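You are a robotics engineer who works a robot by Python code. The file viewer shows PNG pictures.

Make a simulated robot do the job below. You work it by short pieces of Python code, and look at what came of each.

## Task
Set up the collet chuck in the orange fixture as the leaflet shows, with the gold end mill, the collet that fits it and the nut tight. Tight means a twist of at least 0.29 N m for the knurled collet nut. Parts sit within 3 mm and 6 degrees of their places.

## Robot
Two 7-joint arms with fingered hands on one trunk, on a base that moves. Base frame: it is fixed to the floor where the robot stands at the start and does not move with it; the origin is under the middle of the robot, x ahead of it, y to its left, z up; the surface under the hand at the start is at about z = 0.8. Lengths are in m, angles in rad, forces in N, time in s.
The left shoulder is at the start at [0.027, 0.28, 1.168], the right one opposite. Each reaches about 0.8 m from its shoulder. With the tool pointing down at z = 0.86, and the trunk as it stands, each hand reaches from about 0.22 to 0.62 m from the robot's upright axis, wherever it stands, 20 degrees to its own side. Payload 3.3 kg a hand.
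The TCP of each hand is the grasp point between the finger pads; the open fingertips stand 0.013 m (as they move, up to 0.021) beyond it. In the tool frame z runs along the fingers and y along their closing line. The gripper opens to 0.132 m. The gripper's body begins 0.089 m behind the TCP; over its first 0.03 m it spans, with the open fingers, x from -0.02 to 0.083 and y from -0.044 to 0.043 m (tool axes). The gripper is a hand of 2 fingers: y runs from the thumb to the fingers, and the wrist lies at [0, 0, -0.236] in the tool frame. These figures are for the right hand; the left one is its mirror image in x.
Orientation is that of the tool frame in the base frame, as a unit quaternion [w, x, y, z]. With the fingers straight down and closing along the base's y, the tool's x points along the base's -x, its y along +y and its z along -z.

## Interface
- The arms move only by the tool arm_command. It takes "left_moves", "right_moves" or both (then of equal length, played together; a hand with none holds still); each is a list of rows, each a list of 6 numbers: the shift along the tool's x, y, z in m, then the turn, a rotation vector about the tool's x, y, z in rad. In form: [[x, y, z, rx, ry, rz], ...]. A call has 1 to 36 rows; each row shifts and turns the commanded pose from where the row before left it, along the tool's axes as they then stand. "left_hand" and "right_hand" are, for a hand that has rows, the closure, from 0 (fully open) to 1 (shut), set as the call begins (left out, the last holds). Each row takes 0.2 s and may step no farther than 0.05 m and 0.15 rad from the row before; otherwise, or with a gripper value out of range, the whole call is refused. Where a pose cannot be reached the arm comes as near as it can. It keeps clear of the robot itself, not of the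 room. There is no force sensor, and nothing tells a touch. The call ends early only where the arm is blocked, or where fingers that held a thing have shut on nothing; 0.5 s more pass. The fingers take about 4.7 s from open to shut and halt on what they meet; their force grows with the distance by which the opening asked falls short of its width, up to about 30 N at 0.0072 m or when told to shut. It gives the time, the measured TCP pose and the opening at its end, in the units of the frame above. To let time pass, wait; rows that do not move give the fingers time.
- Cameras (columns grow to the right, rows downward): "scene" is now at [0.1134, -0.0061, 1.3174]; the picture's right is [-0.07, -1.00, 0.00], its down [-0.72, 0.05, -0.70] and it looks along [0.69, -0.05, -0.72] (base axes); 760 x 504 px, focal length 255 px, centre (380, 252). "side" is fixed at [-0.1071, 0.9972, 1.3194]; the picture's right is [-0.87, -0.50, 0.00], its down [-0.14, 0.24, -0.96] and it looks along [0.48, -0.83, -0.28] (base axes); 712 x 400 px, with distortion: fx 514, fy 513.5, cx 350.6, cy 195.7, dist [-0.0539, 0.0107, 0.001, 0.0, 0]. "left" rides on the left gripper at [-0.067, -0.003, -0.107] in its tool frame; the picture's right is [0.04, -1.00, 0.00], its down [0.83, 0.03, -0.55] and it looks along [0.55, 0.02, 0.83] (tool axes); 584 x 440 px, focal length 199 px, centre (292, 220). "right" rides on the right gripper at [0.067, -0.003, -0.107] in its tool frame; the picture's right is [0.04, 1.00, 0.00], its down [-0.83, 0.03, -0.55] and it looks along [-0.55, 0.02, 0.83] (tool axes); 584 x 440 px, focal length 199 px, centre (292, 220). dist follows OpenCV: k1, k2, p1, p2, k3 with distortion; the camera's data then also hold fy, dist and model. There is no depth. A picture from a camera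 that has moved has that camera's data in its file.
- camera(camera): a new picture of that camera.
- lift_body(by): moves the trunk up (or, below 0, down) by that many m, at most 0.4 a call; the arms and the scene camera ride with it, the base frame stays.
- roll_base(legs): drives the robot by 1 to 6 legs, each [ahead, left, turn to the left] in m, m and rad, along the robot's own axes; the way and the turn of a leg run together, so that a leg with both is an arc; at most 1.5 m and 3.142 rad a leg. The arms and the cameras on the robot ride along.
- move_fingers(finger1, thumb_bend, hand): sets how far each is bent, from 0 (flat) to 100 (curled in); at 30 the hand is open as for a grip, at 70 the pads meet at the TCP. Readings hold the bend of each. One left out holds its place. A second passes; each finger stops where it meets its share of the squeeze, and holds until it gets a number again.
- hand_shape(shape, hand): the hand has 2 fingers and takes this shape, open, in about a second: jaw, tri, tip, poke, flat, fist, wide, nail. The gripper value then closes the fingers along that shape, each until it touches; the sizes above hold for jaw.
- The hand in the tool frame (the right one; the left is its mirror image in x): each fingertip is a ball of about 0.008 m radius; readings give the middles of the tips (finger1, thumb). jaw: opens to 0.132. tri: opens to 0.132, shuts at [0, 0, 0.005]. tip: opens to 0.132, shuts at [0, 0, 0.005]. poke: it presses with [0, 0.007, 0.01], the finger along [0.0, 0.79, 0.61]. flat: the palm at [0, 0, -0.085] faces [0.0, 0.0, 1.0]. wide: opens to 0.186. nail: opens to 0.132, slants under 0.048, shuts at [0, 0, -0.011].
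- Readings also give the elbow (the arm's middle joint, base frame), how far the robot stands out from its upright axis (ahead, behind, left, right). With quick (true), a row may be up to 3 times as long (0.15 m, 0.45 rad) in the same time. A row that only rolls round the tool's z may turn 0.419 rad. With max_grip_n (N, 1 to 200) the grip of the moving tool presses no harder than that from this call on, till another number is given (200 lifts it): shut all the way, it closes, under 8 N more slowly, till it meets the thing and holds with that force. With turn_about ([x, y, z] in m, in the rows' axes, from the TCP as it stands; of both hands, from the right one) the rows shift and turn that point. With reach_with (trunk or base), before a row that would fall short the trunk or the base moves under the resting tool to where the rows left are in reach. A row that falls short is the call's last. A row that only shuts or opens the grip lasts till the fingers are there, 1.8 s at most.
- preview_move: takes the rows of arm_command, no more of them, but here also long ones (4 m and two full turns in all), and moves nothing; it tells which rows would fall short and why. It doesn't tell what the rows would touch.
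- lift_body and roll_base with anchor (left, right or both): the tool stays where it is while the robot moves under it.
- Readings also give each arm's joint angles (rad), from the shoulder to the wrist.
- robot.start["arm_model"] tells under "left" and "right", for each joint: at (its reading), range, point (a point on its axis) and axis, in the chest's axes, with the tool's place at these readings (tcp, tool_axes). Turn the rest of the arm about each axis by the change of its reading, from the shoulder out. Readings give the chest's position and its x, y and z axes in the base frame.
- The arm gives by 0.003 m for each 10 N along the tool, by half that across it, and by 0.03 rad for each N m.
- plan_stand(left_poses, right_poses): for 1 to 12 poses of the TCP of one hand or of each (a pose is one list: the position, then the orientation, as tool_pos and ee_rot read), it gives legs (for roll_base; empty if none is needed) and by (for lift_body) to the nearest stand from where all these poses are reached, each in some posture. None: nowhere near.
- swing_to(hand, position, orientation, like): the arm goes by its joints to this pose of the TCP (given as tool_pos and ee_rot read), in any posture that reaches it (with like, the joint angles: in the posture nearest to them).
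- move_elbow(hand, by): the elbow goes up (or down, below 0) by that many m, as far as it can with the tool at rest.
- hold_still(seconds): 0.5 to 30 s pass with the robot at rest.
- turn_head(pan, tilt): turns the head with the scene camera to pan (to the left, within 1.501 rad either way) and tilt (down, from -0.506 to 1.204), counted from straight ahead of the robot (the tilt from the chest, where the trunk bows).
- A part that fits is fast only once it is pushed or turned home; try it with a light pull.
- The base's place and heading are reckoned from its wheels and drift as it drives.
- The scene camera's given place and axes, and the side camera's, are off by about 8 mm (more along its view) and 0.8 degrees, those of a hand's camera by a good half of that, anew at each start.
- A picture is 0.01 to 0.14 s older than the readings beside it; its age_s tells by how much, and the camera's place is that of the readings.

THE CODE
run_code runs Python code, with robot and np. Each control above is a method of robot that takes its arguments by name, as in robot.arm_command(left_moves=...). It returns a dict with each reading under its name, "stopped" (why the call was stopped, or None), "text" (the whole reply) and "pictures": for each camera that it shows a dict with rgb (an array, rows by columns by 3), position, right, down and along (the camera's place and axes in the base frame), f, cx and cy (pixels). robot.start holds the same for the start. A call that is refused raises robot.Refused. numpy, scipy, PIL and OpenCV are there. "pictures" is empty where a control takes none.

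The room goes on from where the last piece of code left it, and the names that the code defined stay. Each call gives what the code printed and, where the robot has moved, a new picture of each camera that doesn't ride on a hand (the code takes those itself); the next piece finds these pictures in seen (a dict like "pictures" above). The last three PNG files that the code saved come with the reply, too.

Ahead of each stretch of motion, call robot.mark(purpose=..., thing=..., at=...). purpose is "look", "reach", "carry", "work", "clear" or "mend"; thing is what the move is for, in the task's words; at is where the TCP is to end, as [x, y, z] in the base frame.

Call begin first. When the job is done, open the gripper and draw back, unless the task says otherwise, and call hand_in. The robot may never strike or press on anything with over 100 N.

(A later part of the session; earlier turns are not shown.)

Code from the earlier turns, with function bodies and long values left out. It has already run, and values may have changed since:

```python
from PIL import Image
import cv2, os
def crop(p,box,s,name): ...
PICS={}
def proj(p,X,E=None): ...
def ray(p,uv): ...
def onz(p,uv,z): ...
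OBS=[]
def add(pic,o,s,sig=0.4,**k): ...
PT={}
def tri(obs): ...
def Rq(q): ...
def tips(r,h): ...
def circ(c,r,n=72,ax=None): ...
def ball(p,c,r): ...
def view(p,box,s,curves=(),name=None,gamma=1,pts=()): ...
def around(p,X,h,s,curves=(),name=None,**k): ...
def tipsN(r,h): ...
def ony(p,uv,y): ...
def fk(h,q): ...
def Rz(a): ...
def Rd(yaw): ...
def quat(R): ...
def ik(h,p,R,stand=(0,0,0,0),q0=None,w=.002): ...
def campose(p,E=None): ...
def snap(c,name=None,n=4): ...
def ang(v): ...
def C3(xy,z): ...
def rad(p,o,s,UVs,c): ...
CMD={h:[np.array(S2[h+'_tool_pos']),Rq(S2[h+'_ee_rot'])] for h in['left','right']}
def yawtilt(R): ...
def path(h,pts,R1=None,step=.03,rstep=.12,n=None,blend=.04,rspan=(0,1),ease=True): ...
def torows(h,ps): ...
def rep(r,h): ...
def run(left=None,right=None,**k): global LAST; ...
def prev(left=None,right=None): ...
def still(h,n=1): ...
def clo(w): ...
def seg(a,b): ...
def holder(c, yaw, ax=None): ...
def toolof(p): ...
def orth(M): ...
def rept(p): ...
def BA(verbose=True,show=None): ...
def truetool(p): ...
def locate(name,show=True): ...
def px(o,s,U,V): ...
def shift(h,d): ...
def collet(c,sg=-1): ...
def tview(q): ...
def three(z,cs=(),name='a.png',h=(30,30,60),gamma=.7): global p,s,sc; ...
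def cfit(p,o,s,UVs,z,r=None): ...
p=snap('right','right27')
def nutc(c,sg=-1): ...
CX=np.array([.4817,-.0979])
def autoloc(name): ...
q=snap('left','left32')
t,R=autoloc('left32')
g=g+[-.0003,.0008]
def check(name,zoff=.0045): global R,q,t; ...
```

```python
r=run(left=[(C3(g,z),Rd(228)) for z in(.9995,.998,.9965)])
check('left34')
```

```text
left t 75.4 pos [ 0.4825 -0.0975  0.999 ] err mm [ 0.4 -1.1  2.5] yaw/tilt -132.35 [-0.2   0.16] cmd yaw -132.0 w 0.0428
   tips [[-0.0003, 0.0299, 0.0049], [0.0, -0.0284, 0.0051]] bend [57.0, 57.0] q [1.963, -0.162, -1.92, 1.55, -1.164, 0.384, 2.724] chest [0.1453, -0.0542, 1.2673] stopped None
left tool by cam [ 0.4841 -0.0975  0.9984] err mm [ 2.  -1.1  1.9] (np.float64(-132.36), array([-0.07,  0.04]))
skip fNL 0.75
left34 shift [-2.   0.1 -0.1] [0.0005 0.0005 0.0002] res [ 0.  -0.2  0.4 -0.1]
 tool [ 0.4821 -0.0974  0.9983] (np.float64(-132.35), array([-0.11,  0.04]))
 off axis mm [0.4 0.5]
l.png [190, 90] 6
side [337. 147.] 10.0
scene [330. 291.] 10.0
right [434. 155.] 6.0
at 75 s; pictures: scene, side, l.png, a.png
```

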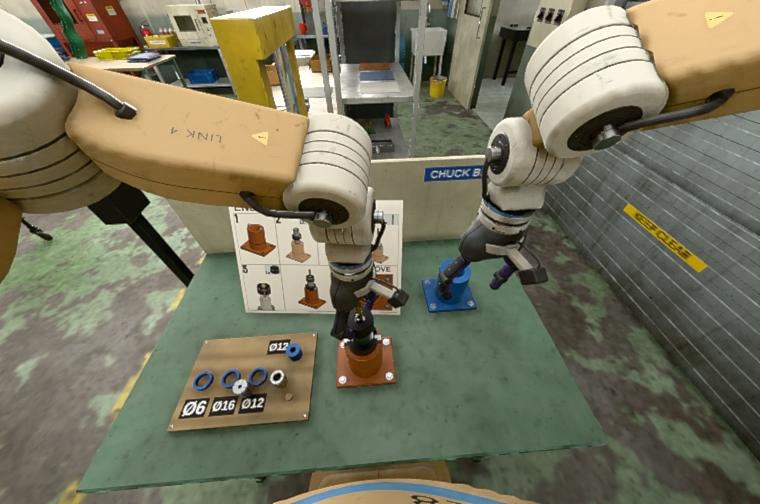

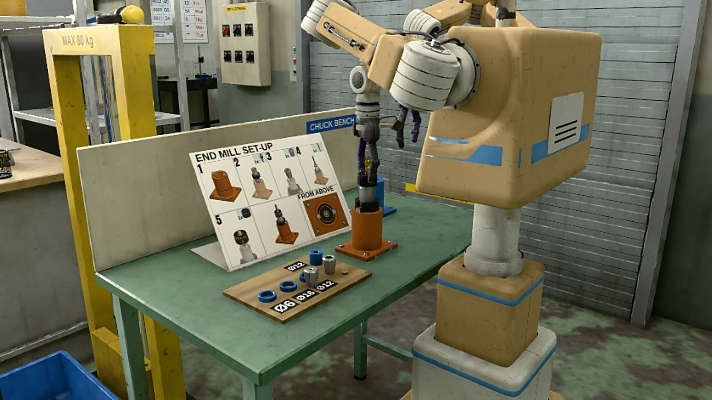

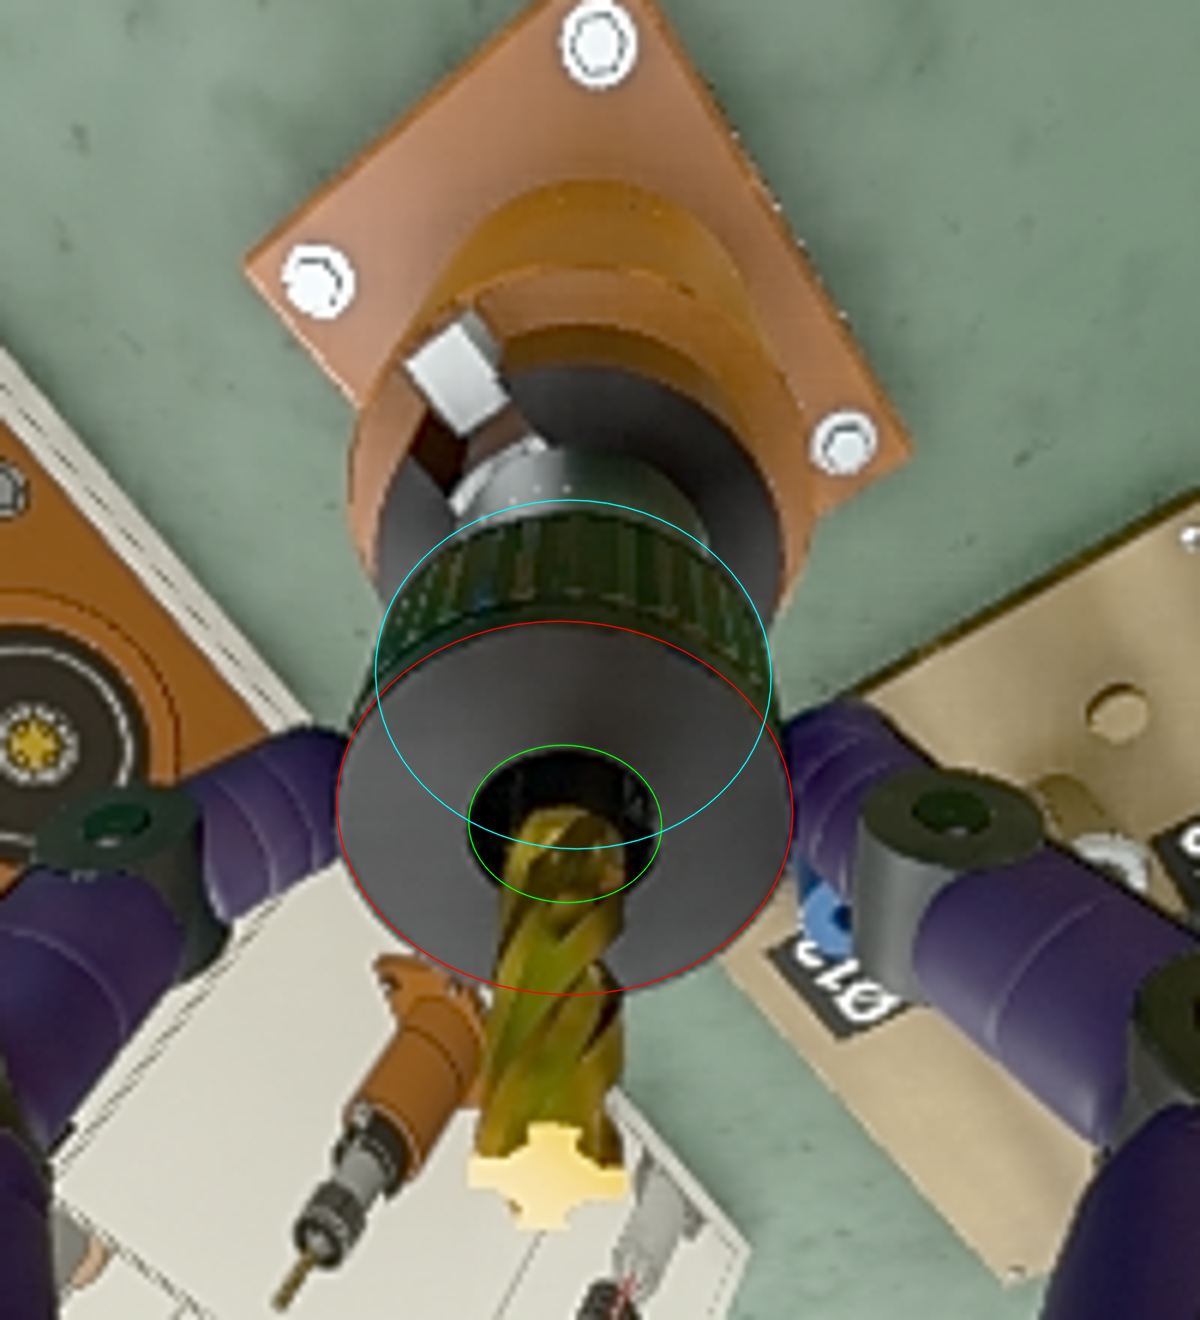

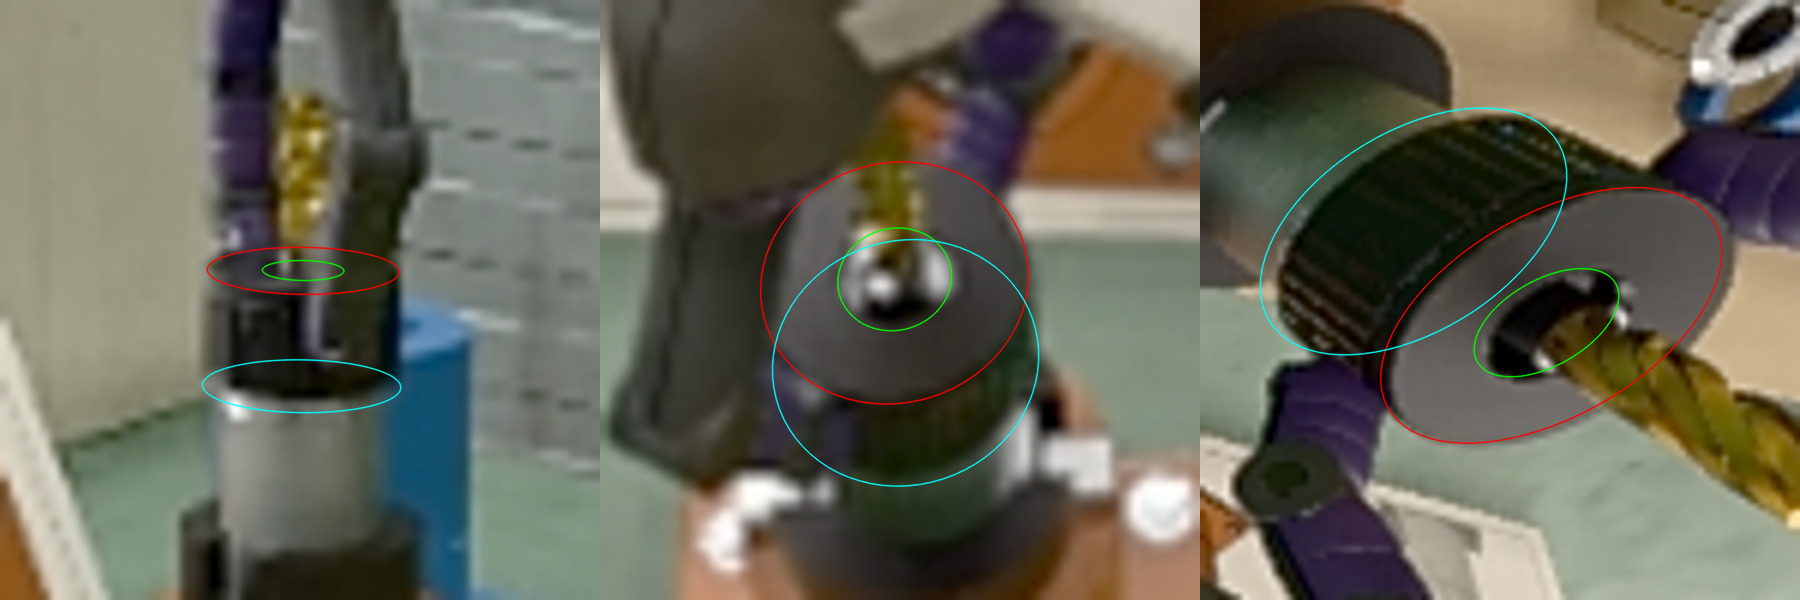

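```python
YAW=228.
def turn(to,z=None,step=.2,xy=None,tail=0,**k):
    global YAW
    p0=CMD['left'][0].copy(); p1=C3(p0 if xy is None else xy,p0[2] if z is None else z)
    n=int(np.ceil(abs(np.radians(to-YAW))/step))+1; w=np.ones(n); w[0]=w[-1]=.5; ts=np.cumsum(w)/w.sum()
    ps=[(p0+(p1-p0)*a,Rd(YAW+(to-YAW)*a)) for a in ts]
    r=run(left=ps+[ps[-1]]*tail,**k); YAW=to; return r
def knurl(q,z=.008,r=.0248):
    a=np.radians(np.arange(-50,50,.25)); T=tview(q); out=[]
    for zz in np.linspace(.002,.021,40):
        uv=proj(T,np.c_[-r*np.cos(a),-r*np.sin(a),np.full(len(a),zz)])-.5
        out.append(cv2.remap(q['rgb'],uv[None,:,0].astype(np.float32),uv[None,:,1].astype(np.float32),cv2.INTER_CUBIC)[0])
    return cv2.resize((255*np.clip(np.array(out)/110.,0,1)**.7).astype(np.uint8),None,fx=3,fy=2)
robot.mark(purpose='work',thing='knurled collet nut, screwed on',at=list(C3(CX,.996)))
r=turn(128,.996)
check('left35')
Image.fromarray(np.vstack([knurl(PICS[k]) for k in('left33','left34','left35')])).save('k.png')
```

```text
left t 77.7 pos [ 0.4827 -0.0979  0.9998] err mm [ 0.6 -1.5  3.8] yaw/tilt 127.79 [-0.05 -0.1 ] cmd yaw 128.0 w 0.0428
   tips [[-0.0003, 0.0299, 0.0049], [0.0, -0.0284, 0.0051]] bend [57.0, 57.0] q [2.128, -0.223, -2.143, 1.609, -0.845, 0.504, 1.124] chest [0.1461, -0.055, 1.2675] stopped None
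left tool by cam [ 0.4821 -0.0986  0.9982] err mm [-0.  -2.2  2.2] (np.float64(127.83), array([-0.17, -0.14]))
left35 shift [-0.2  0.2  0.3] [ 0.      0.0003 -0.0007] res [ 0.1  1.3 -0.7 -0.5  0.7 -0.6]
 tool [ 0.4818 -0.0984  0.9985] (np.float64(127.87), array([-0.18, -0.14]))
 off axis mm [ 0.1 -0.5]
l.png [190, 90] 6
side [337. 147.] 10.0
scene [330. 290.] 10.0
right [434. 155.] 6.0
at 78 s; pictures: scene, side, l.png, a.png, k.png
```

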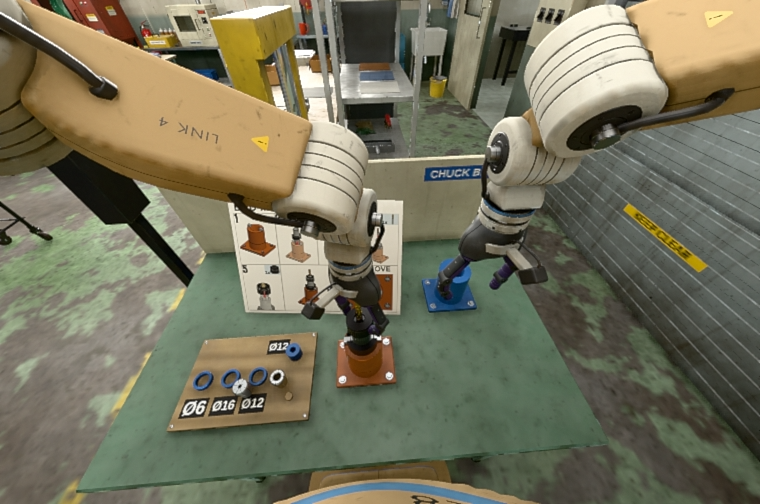

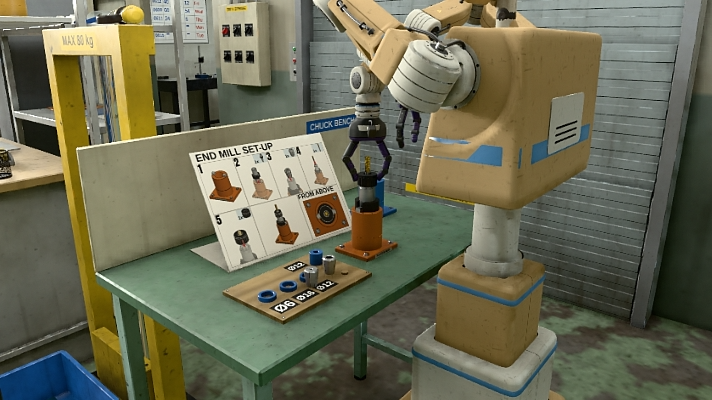

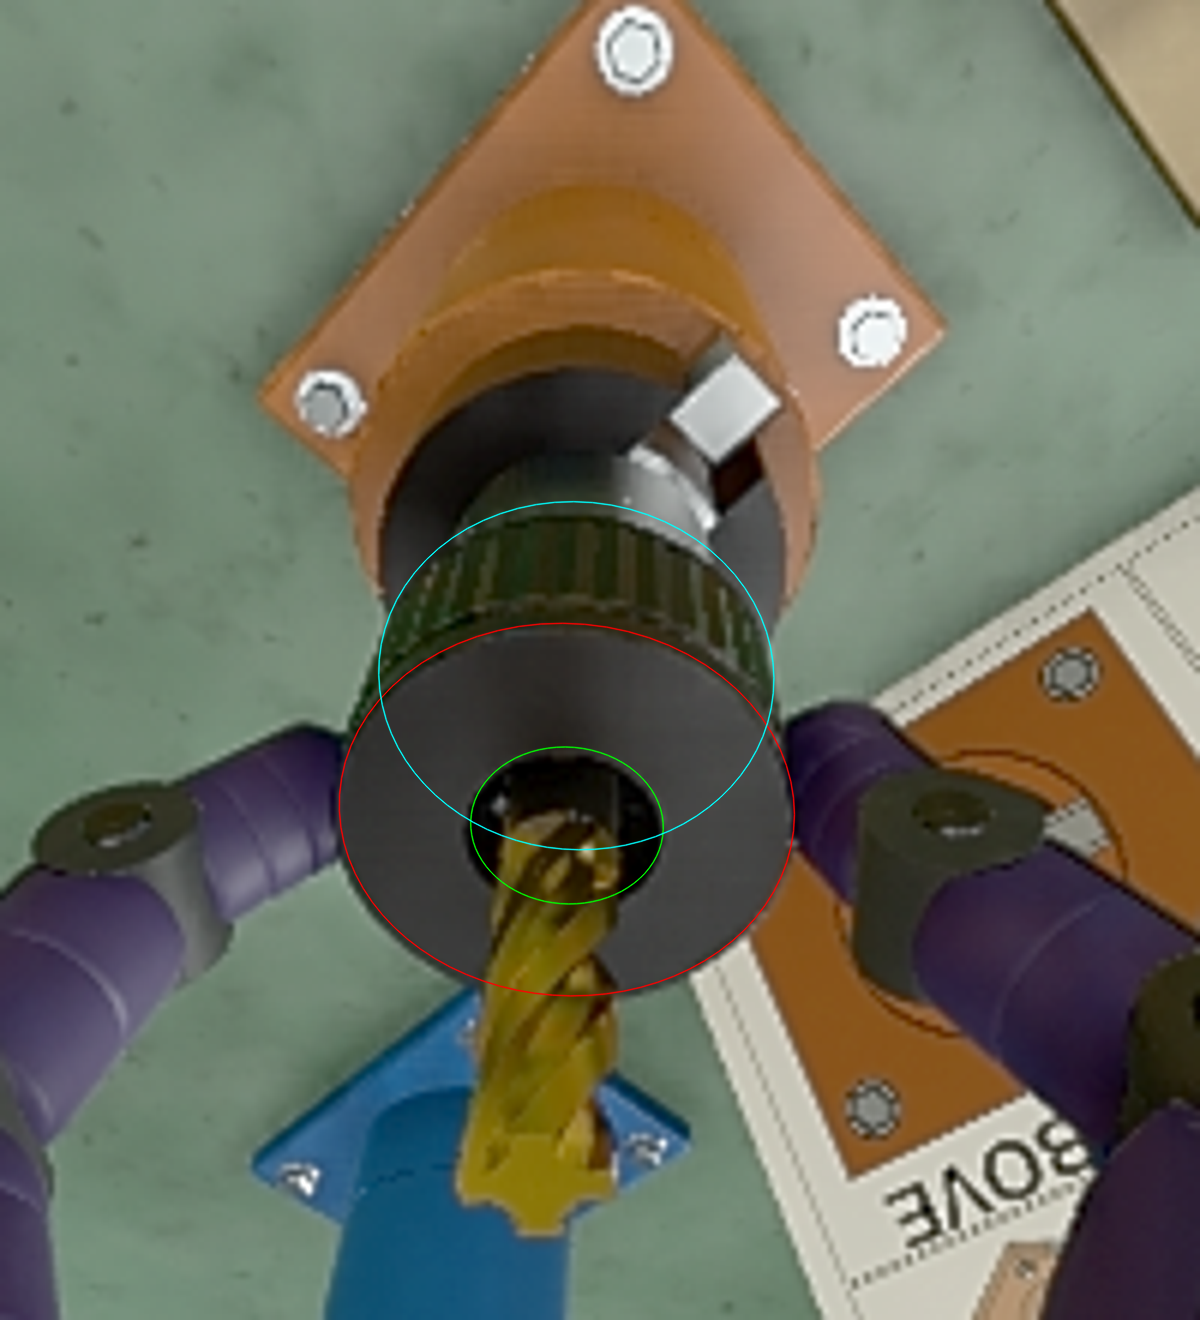

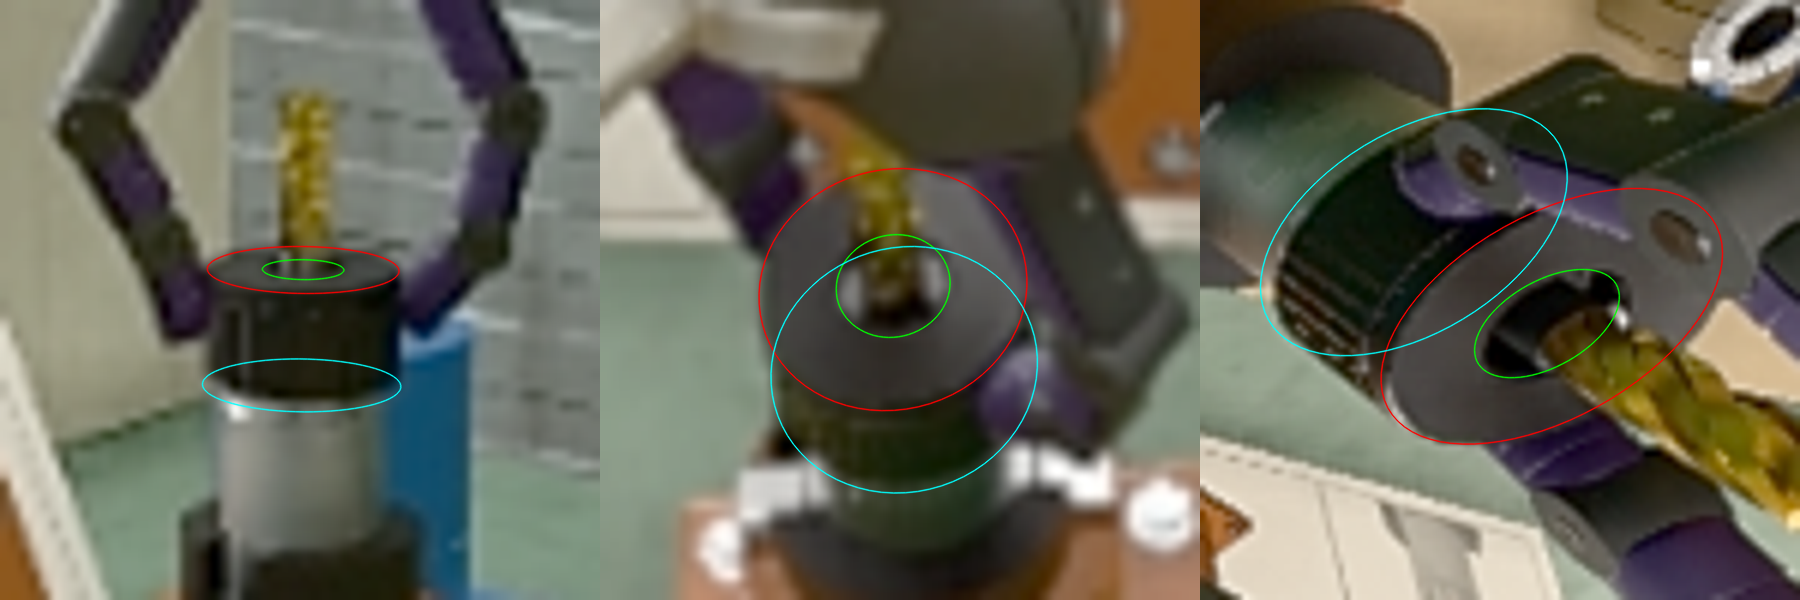

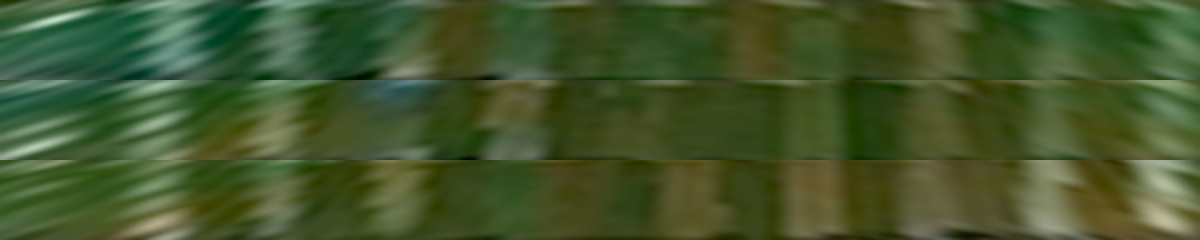

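```python
RS={'35':p}
r=turn(23,.996)
check('left36'); RS['36']=p
Image.fromarray(np.vstack([knurl(PICS[k]) for k in('left34','left35','left36')])).save('k.png')
```

```text
left t 80.2 pos [ 0.4812 -0.0981  0.9986] err mm [-0.9 -1.7  2.6] yaw/tilt 22.73 [-0.31 -0.18] cmd yaw 23.0 w 0.043
   tips [[-0.0003, 0.0299, 0.0049], [0.0008, -0.0301, 0.004]] bend [57.0, 57.0] q [2.138, -0.232, -2.162, 1.609, -0.817, 0.513, -0.7] chest [0.1448, -0.0554, 1.2668] stopped None
left tool by cam [ 0.4817 -0.0969  0.9982] err mm [-0.4 -0.5  2.2] (np.float64(22.58), array([-0.26, -0.13]))
skip fNL 1.22
left36 shift [-0.1 -0.3  0. ] [-0.0001  0.0001 -0.    ] res [ 0.1 -0.  -0.1  0.1]
 tool [ 0.4816 -0.0972  0.9983] (np.float64(22.58), array([-0.26, -0.14]))
 off axis mm [-0.1  0.7]
l.png [190, 90] 6
side [337. 147.] 10.0
scene [330. 290.] 10.0
right [434. 156.] 6.0
at 80 s; pictures: scene, side, l.png, a.png, k.png
```

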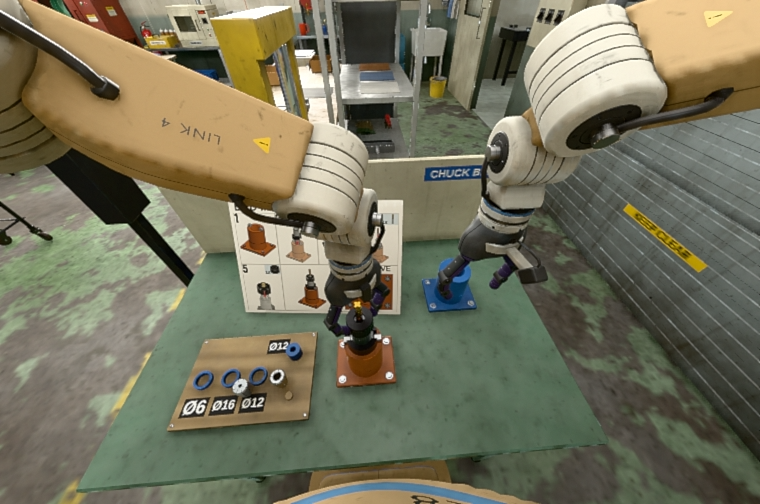

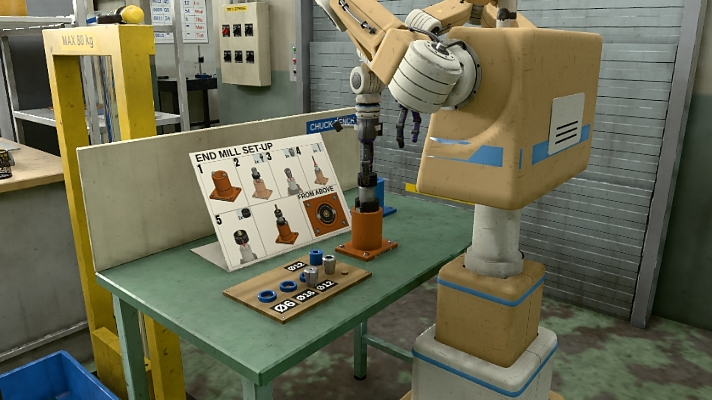

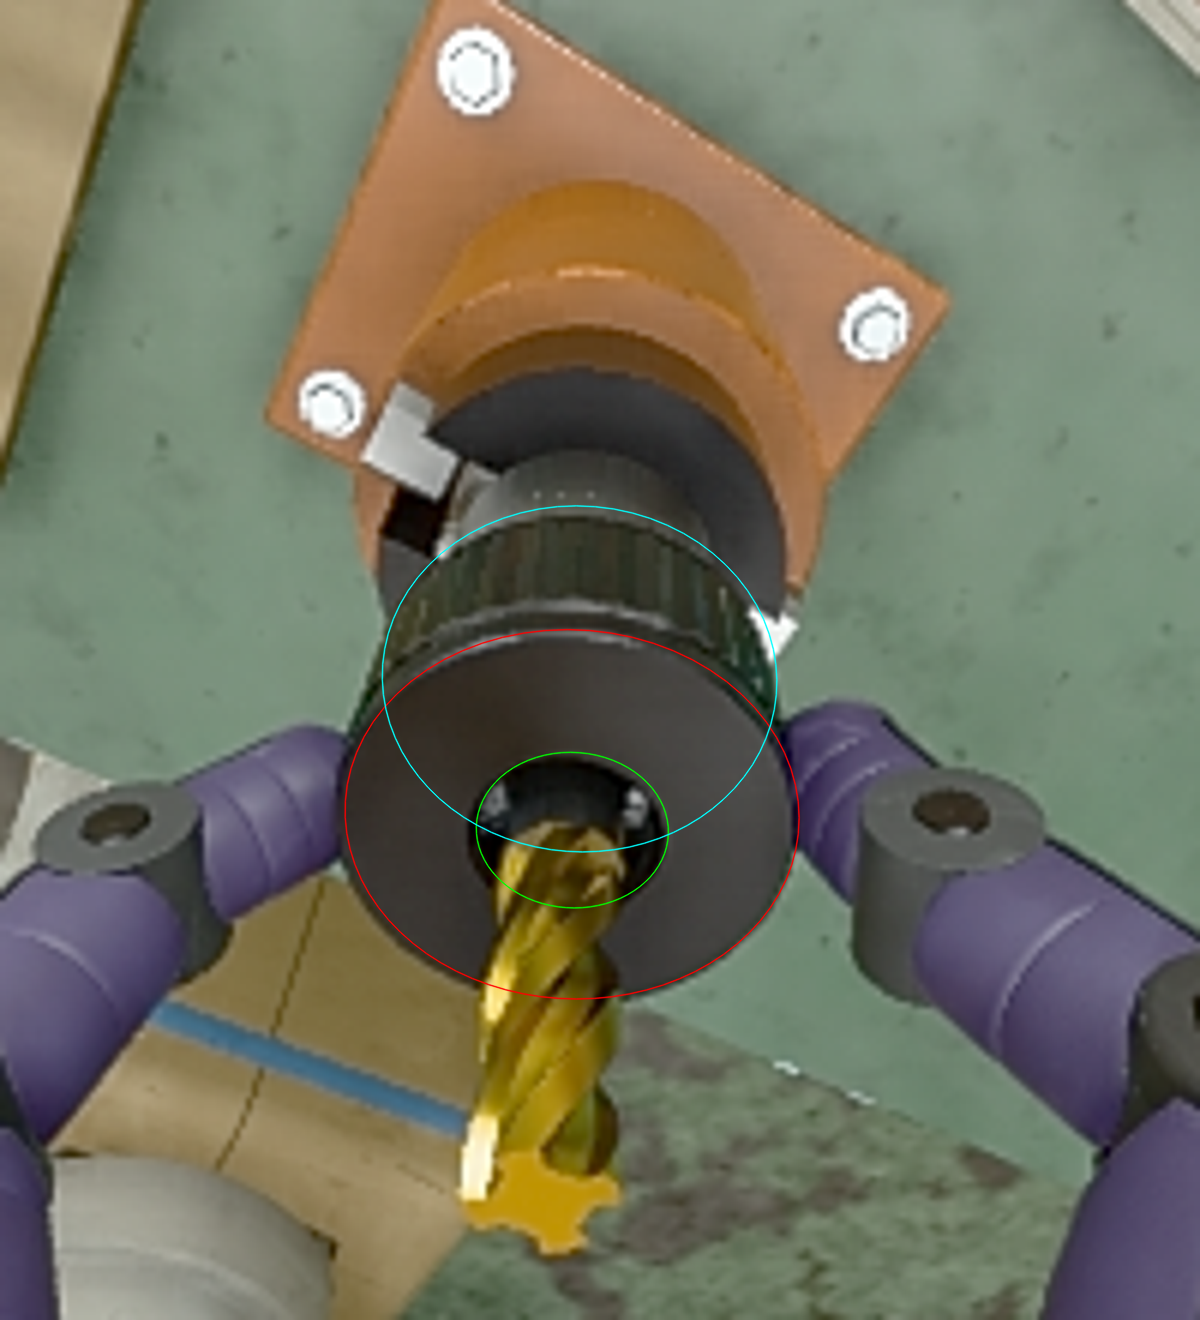

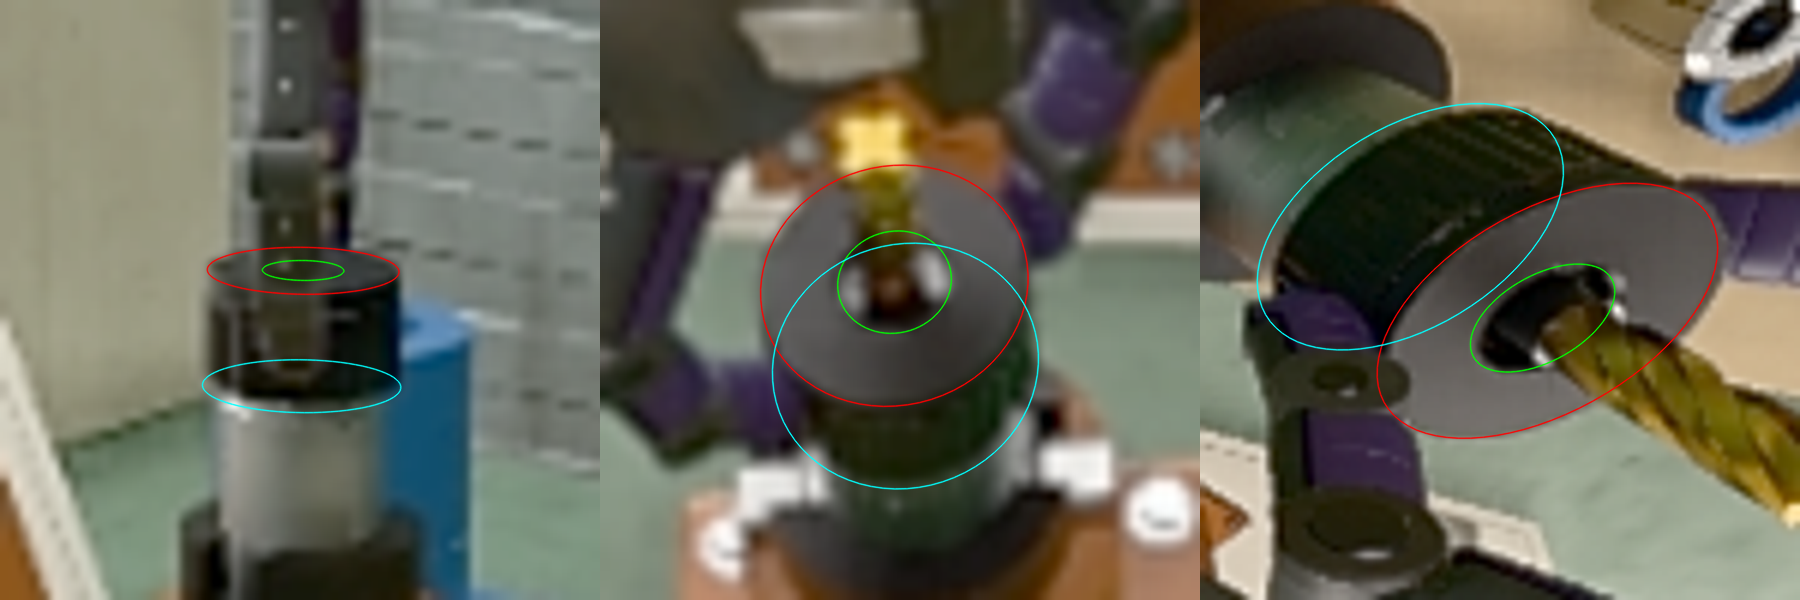

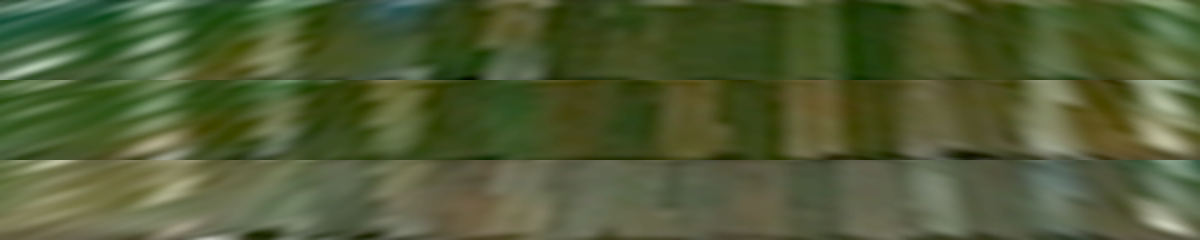

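```python
r=turn(-92,.9955)
check('left37'); RS['37']=p
Image.fromarray(np.vstack([knurl(PICS[k]) for k in('left35','left36','left37')])).save('k.png')
```

```text
left t 83.0 pos [ 0.482  -0.097   0.9987] err mm [-0.1 -0.6  3.2] yaw/tilt -91.94 [-0.24 -0.08] cmd yaw -92.0 w 0.0431
   tips [[-0.0003, 0.0299, 0.0049], [0.0008, -0.0301, 0.004]] bend [57.0, 57.0] q [2.142, -0.23, -2.169, 1.62, -0.805, 0.508, -2.693] chest [0.1438, -0.0548, 1.2685] stopped None
left tool by cam [ 0.4835 -0.0967  0.9977] err mm [ 1.4 -0.3  2.2] (np.float64(-92.02), array([-0.21, -0.04]))
left37 shift [-1.  -0.2  0. ] [ 0.0001  0.0005 -0.0002] res [ 0.3 -1.1 -0.   1. ]
 tool [ 0.4824 -0.0969  0.9977] (np.float64(-91.99), array([-0.23, -0.04]))
 off axis mm [0.7 1. ]
l.png [190, 90] 6
side [337. 147.] 10.0
scene [330. 291.] 10.0
right [434. 155.] 6.0
at 83 s; pictures: scene, side, l.png, a.png, k.png
```

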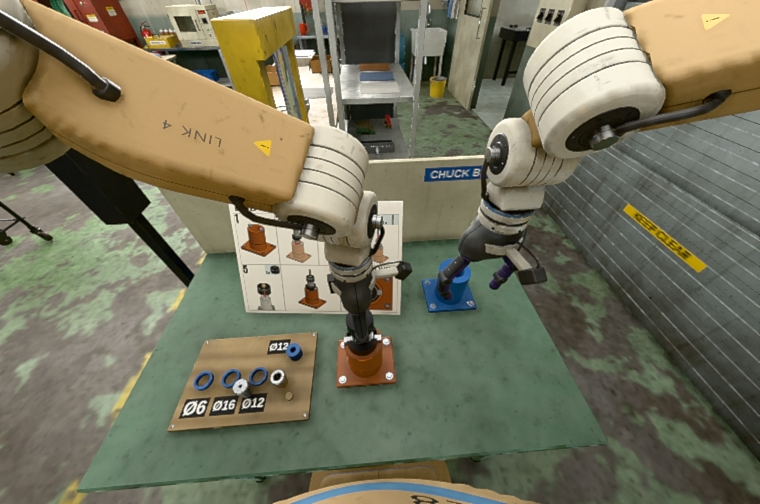

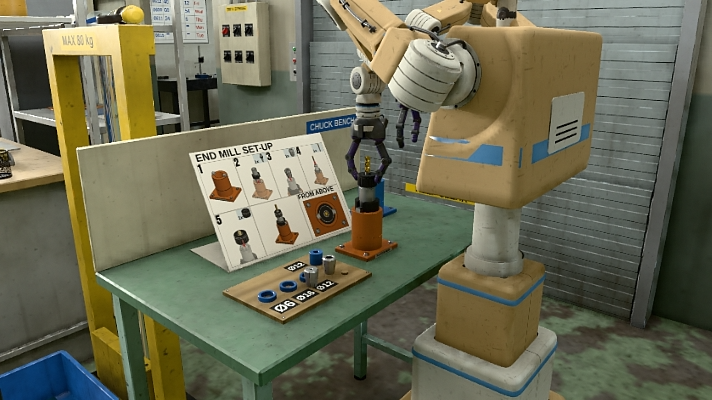

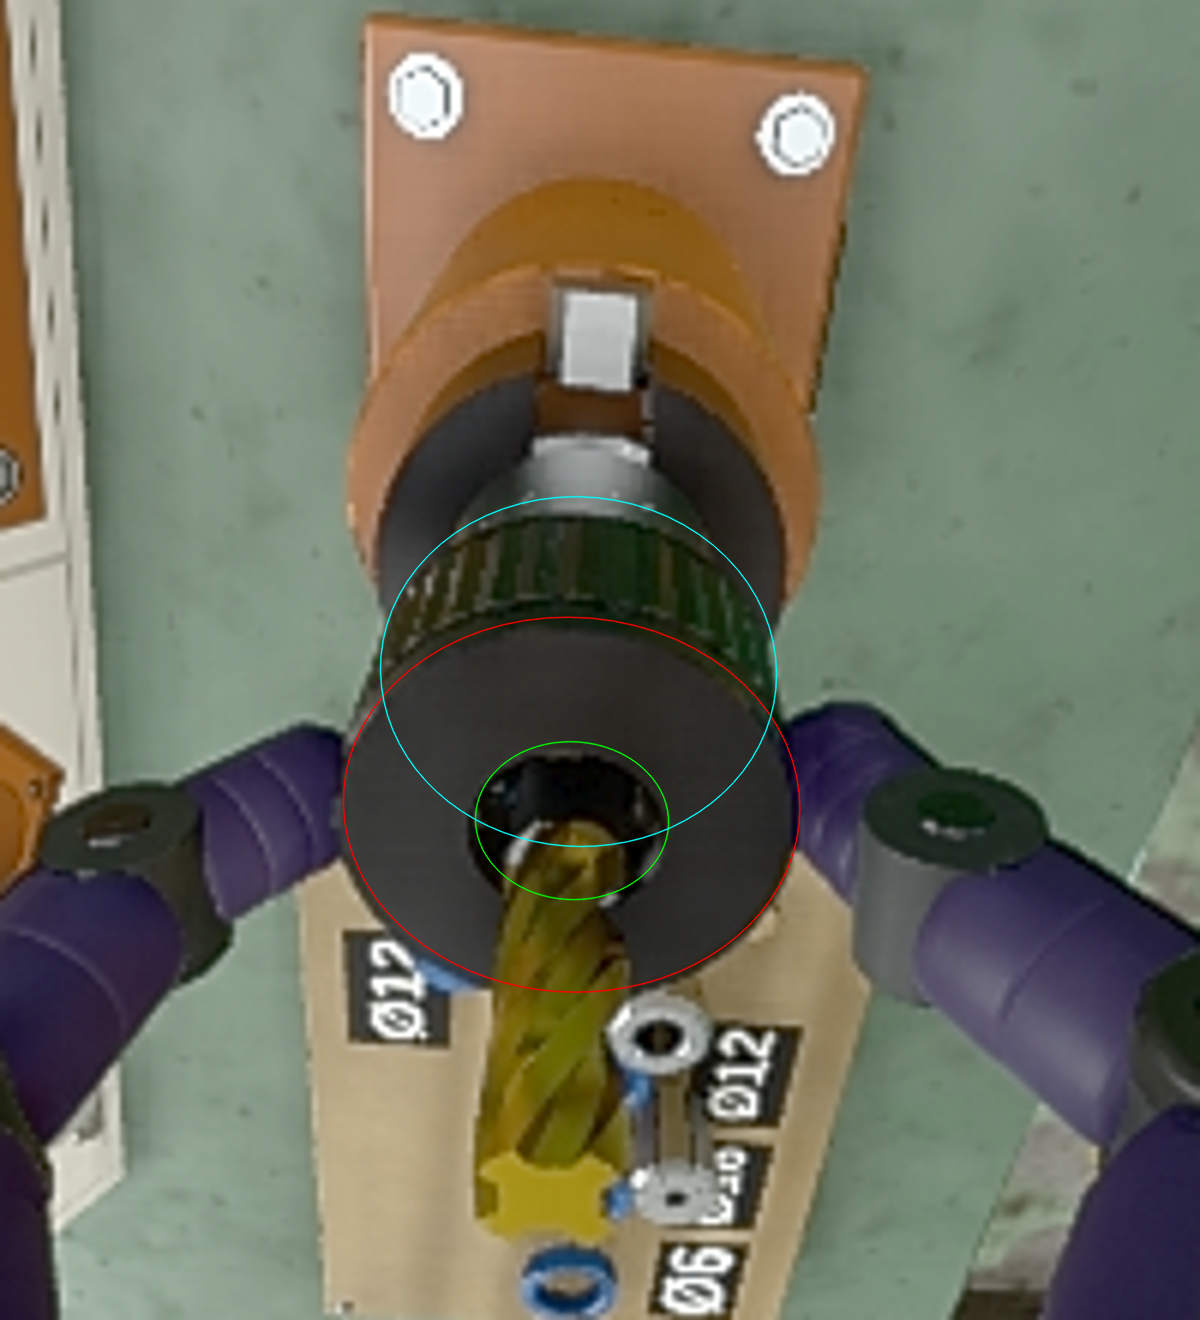

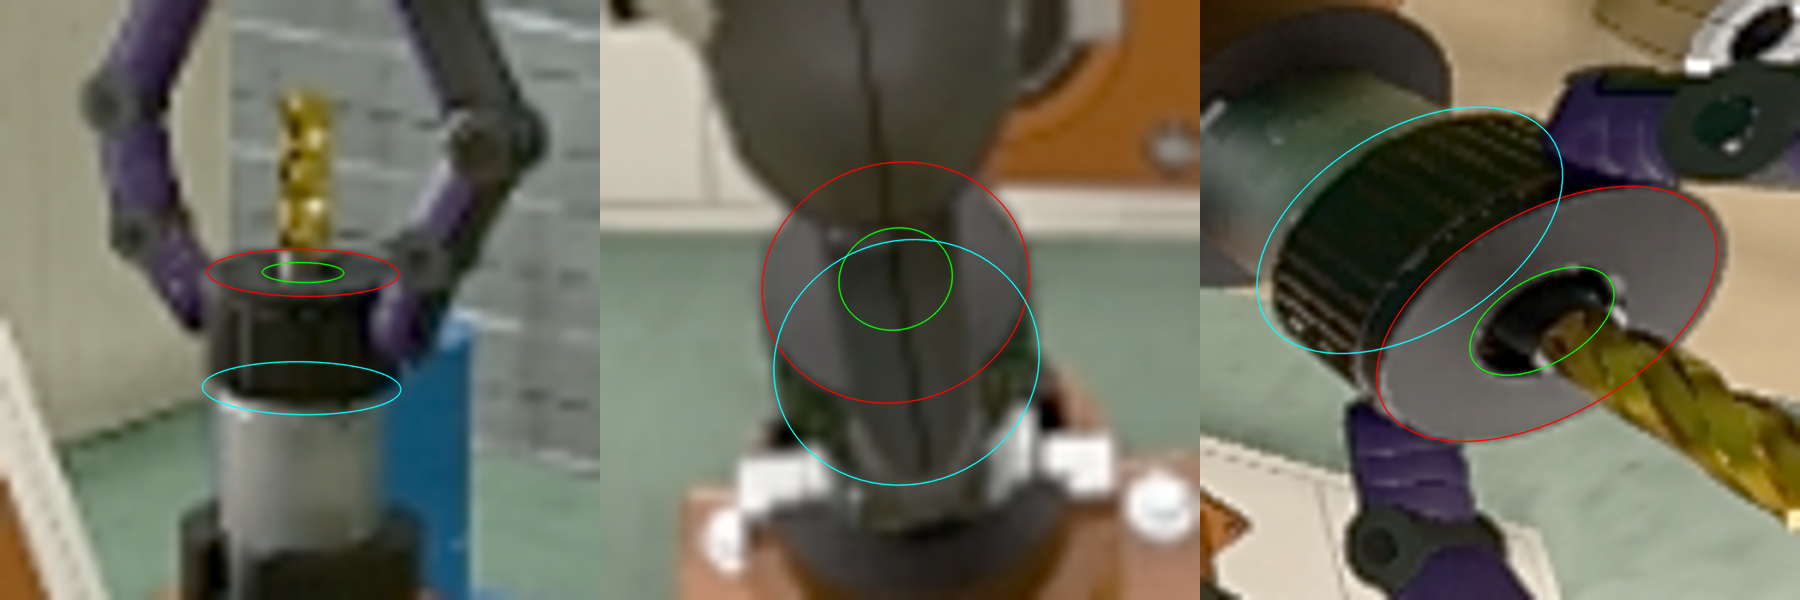

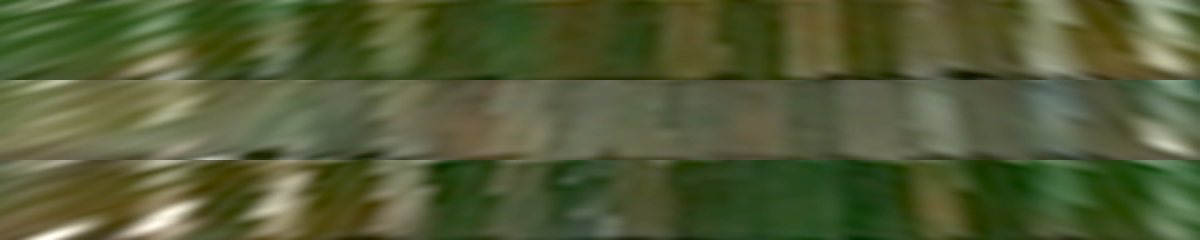

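```python
r=run(left=still('left',2),left_hand=clo(.064))
r=turn(228,.9955,step=.38,tail=1)
q=snap('left','left38'); rept(q); t,R=autoloc('left38')
ZN=1.0026
view(tview(q),(190,90,390,310),6,nutc([0,-.0002,t[2]-ZN],1),name='l.png',gamma=.7)
three(.995,nutc(C3(CX,ZN)),h=(30,30,50)); RS['38']=p
```

```text
left t 84.3 pos [ 0.4816 -0.0972  0.9955] err mm [-0.5 -0.8  0. ] yaw/tilt -91.94 [-0.24 -0.08] cmd yaw -92.0 w 0.0644
   tips [[-0.0001, 0.0402, 0.0049], [-0.0004, -0.041, 0.0047]] bend [51.0, 50.0] q [2.136, -0.234, -2.173, 1.614, -0.803, 0.508, -2.697] chest [0.1456, -0.0528, 1.2681] stopped None
left t 88.1 pos [ 0.4829 -0.0966  0.9954] err mm [ 0.8 -0.2 -0.1] yaw/tilt -132.2 [-0.36 -0.03] cmd yaw -132.0 w 0.0644
   tips [[-0.0001, 0.0402, 0.0049], [-0.0004, -0.041, 0.0047]] bend [51.0, 50.0] q [1.88, -0.15, -1.824, 1.503, -1.292, 0.318, 2.665] chest [0.1456, -0.0528, 1.2676] stopped None
left tool by cam [ 0.4829 -0.0968  0.996 ] err mm [ 0.8 -0.4  0.5] (np.float64(-132.06), array([-0.45,  0.1 ]))
skip fNL 0.7
left38 shift [-0.5 -1.1  0.1] [ 0.0004 -0.0001 -0.0001] res [ 0.  -0.5 -0.2  0.3]
 tool [ 0.4824 -0.0979  0.9961] (np.float64(-132.06), array([-0.45,  0.08]))
 off axis mm [0.7 0. ]
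l.png [190, 90] 6
side [337. 147.] 10.0
scene [330. 291.] 10.0
right [434. 155.] 6.0
at 88 s; pictures: scene, side, l.png, a.png
```

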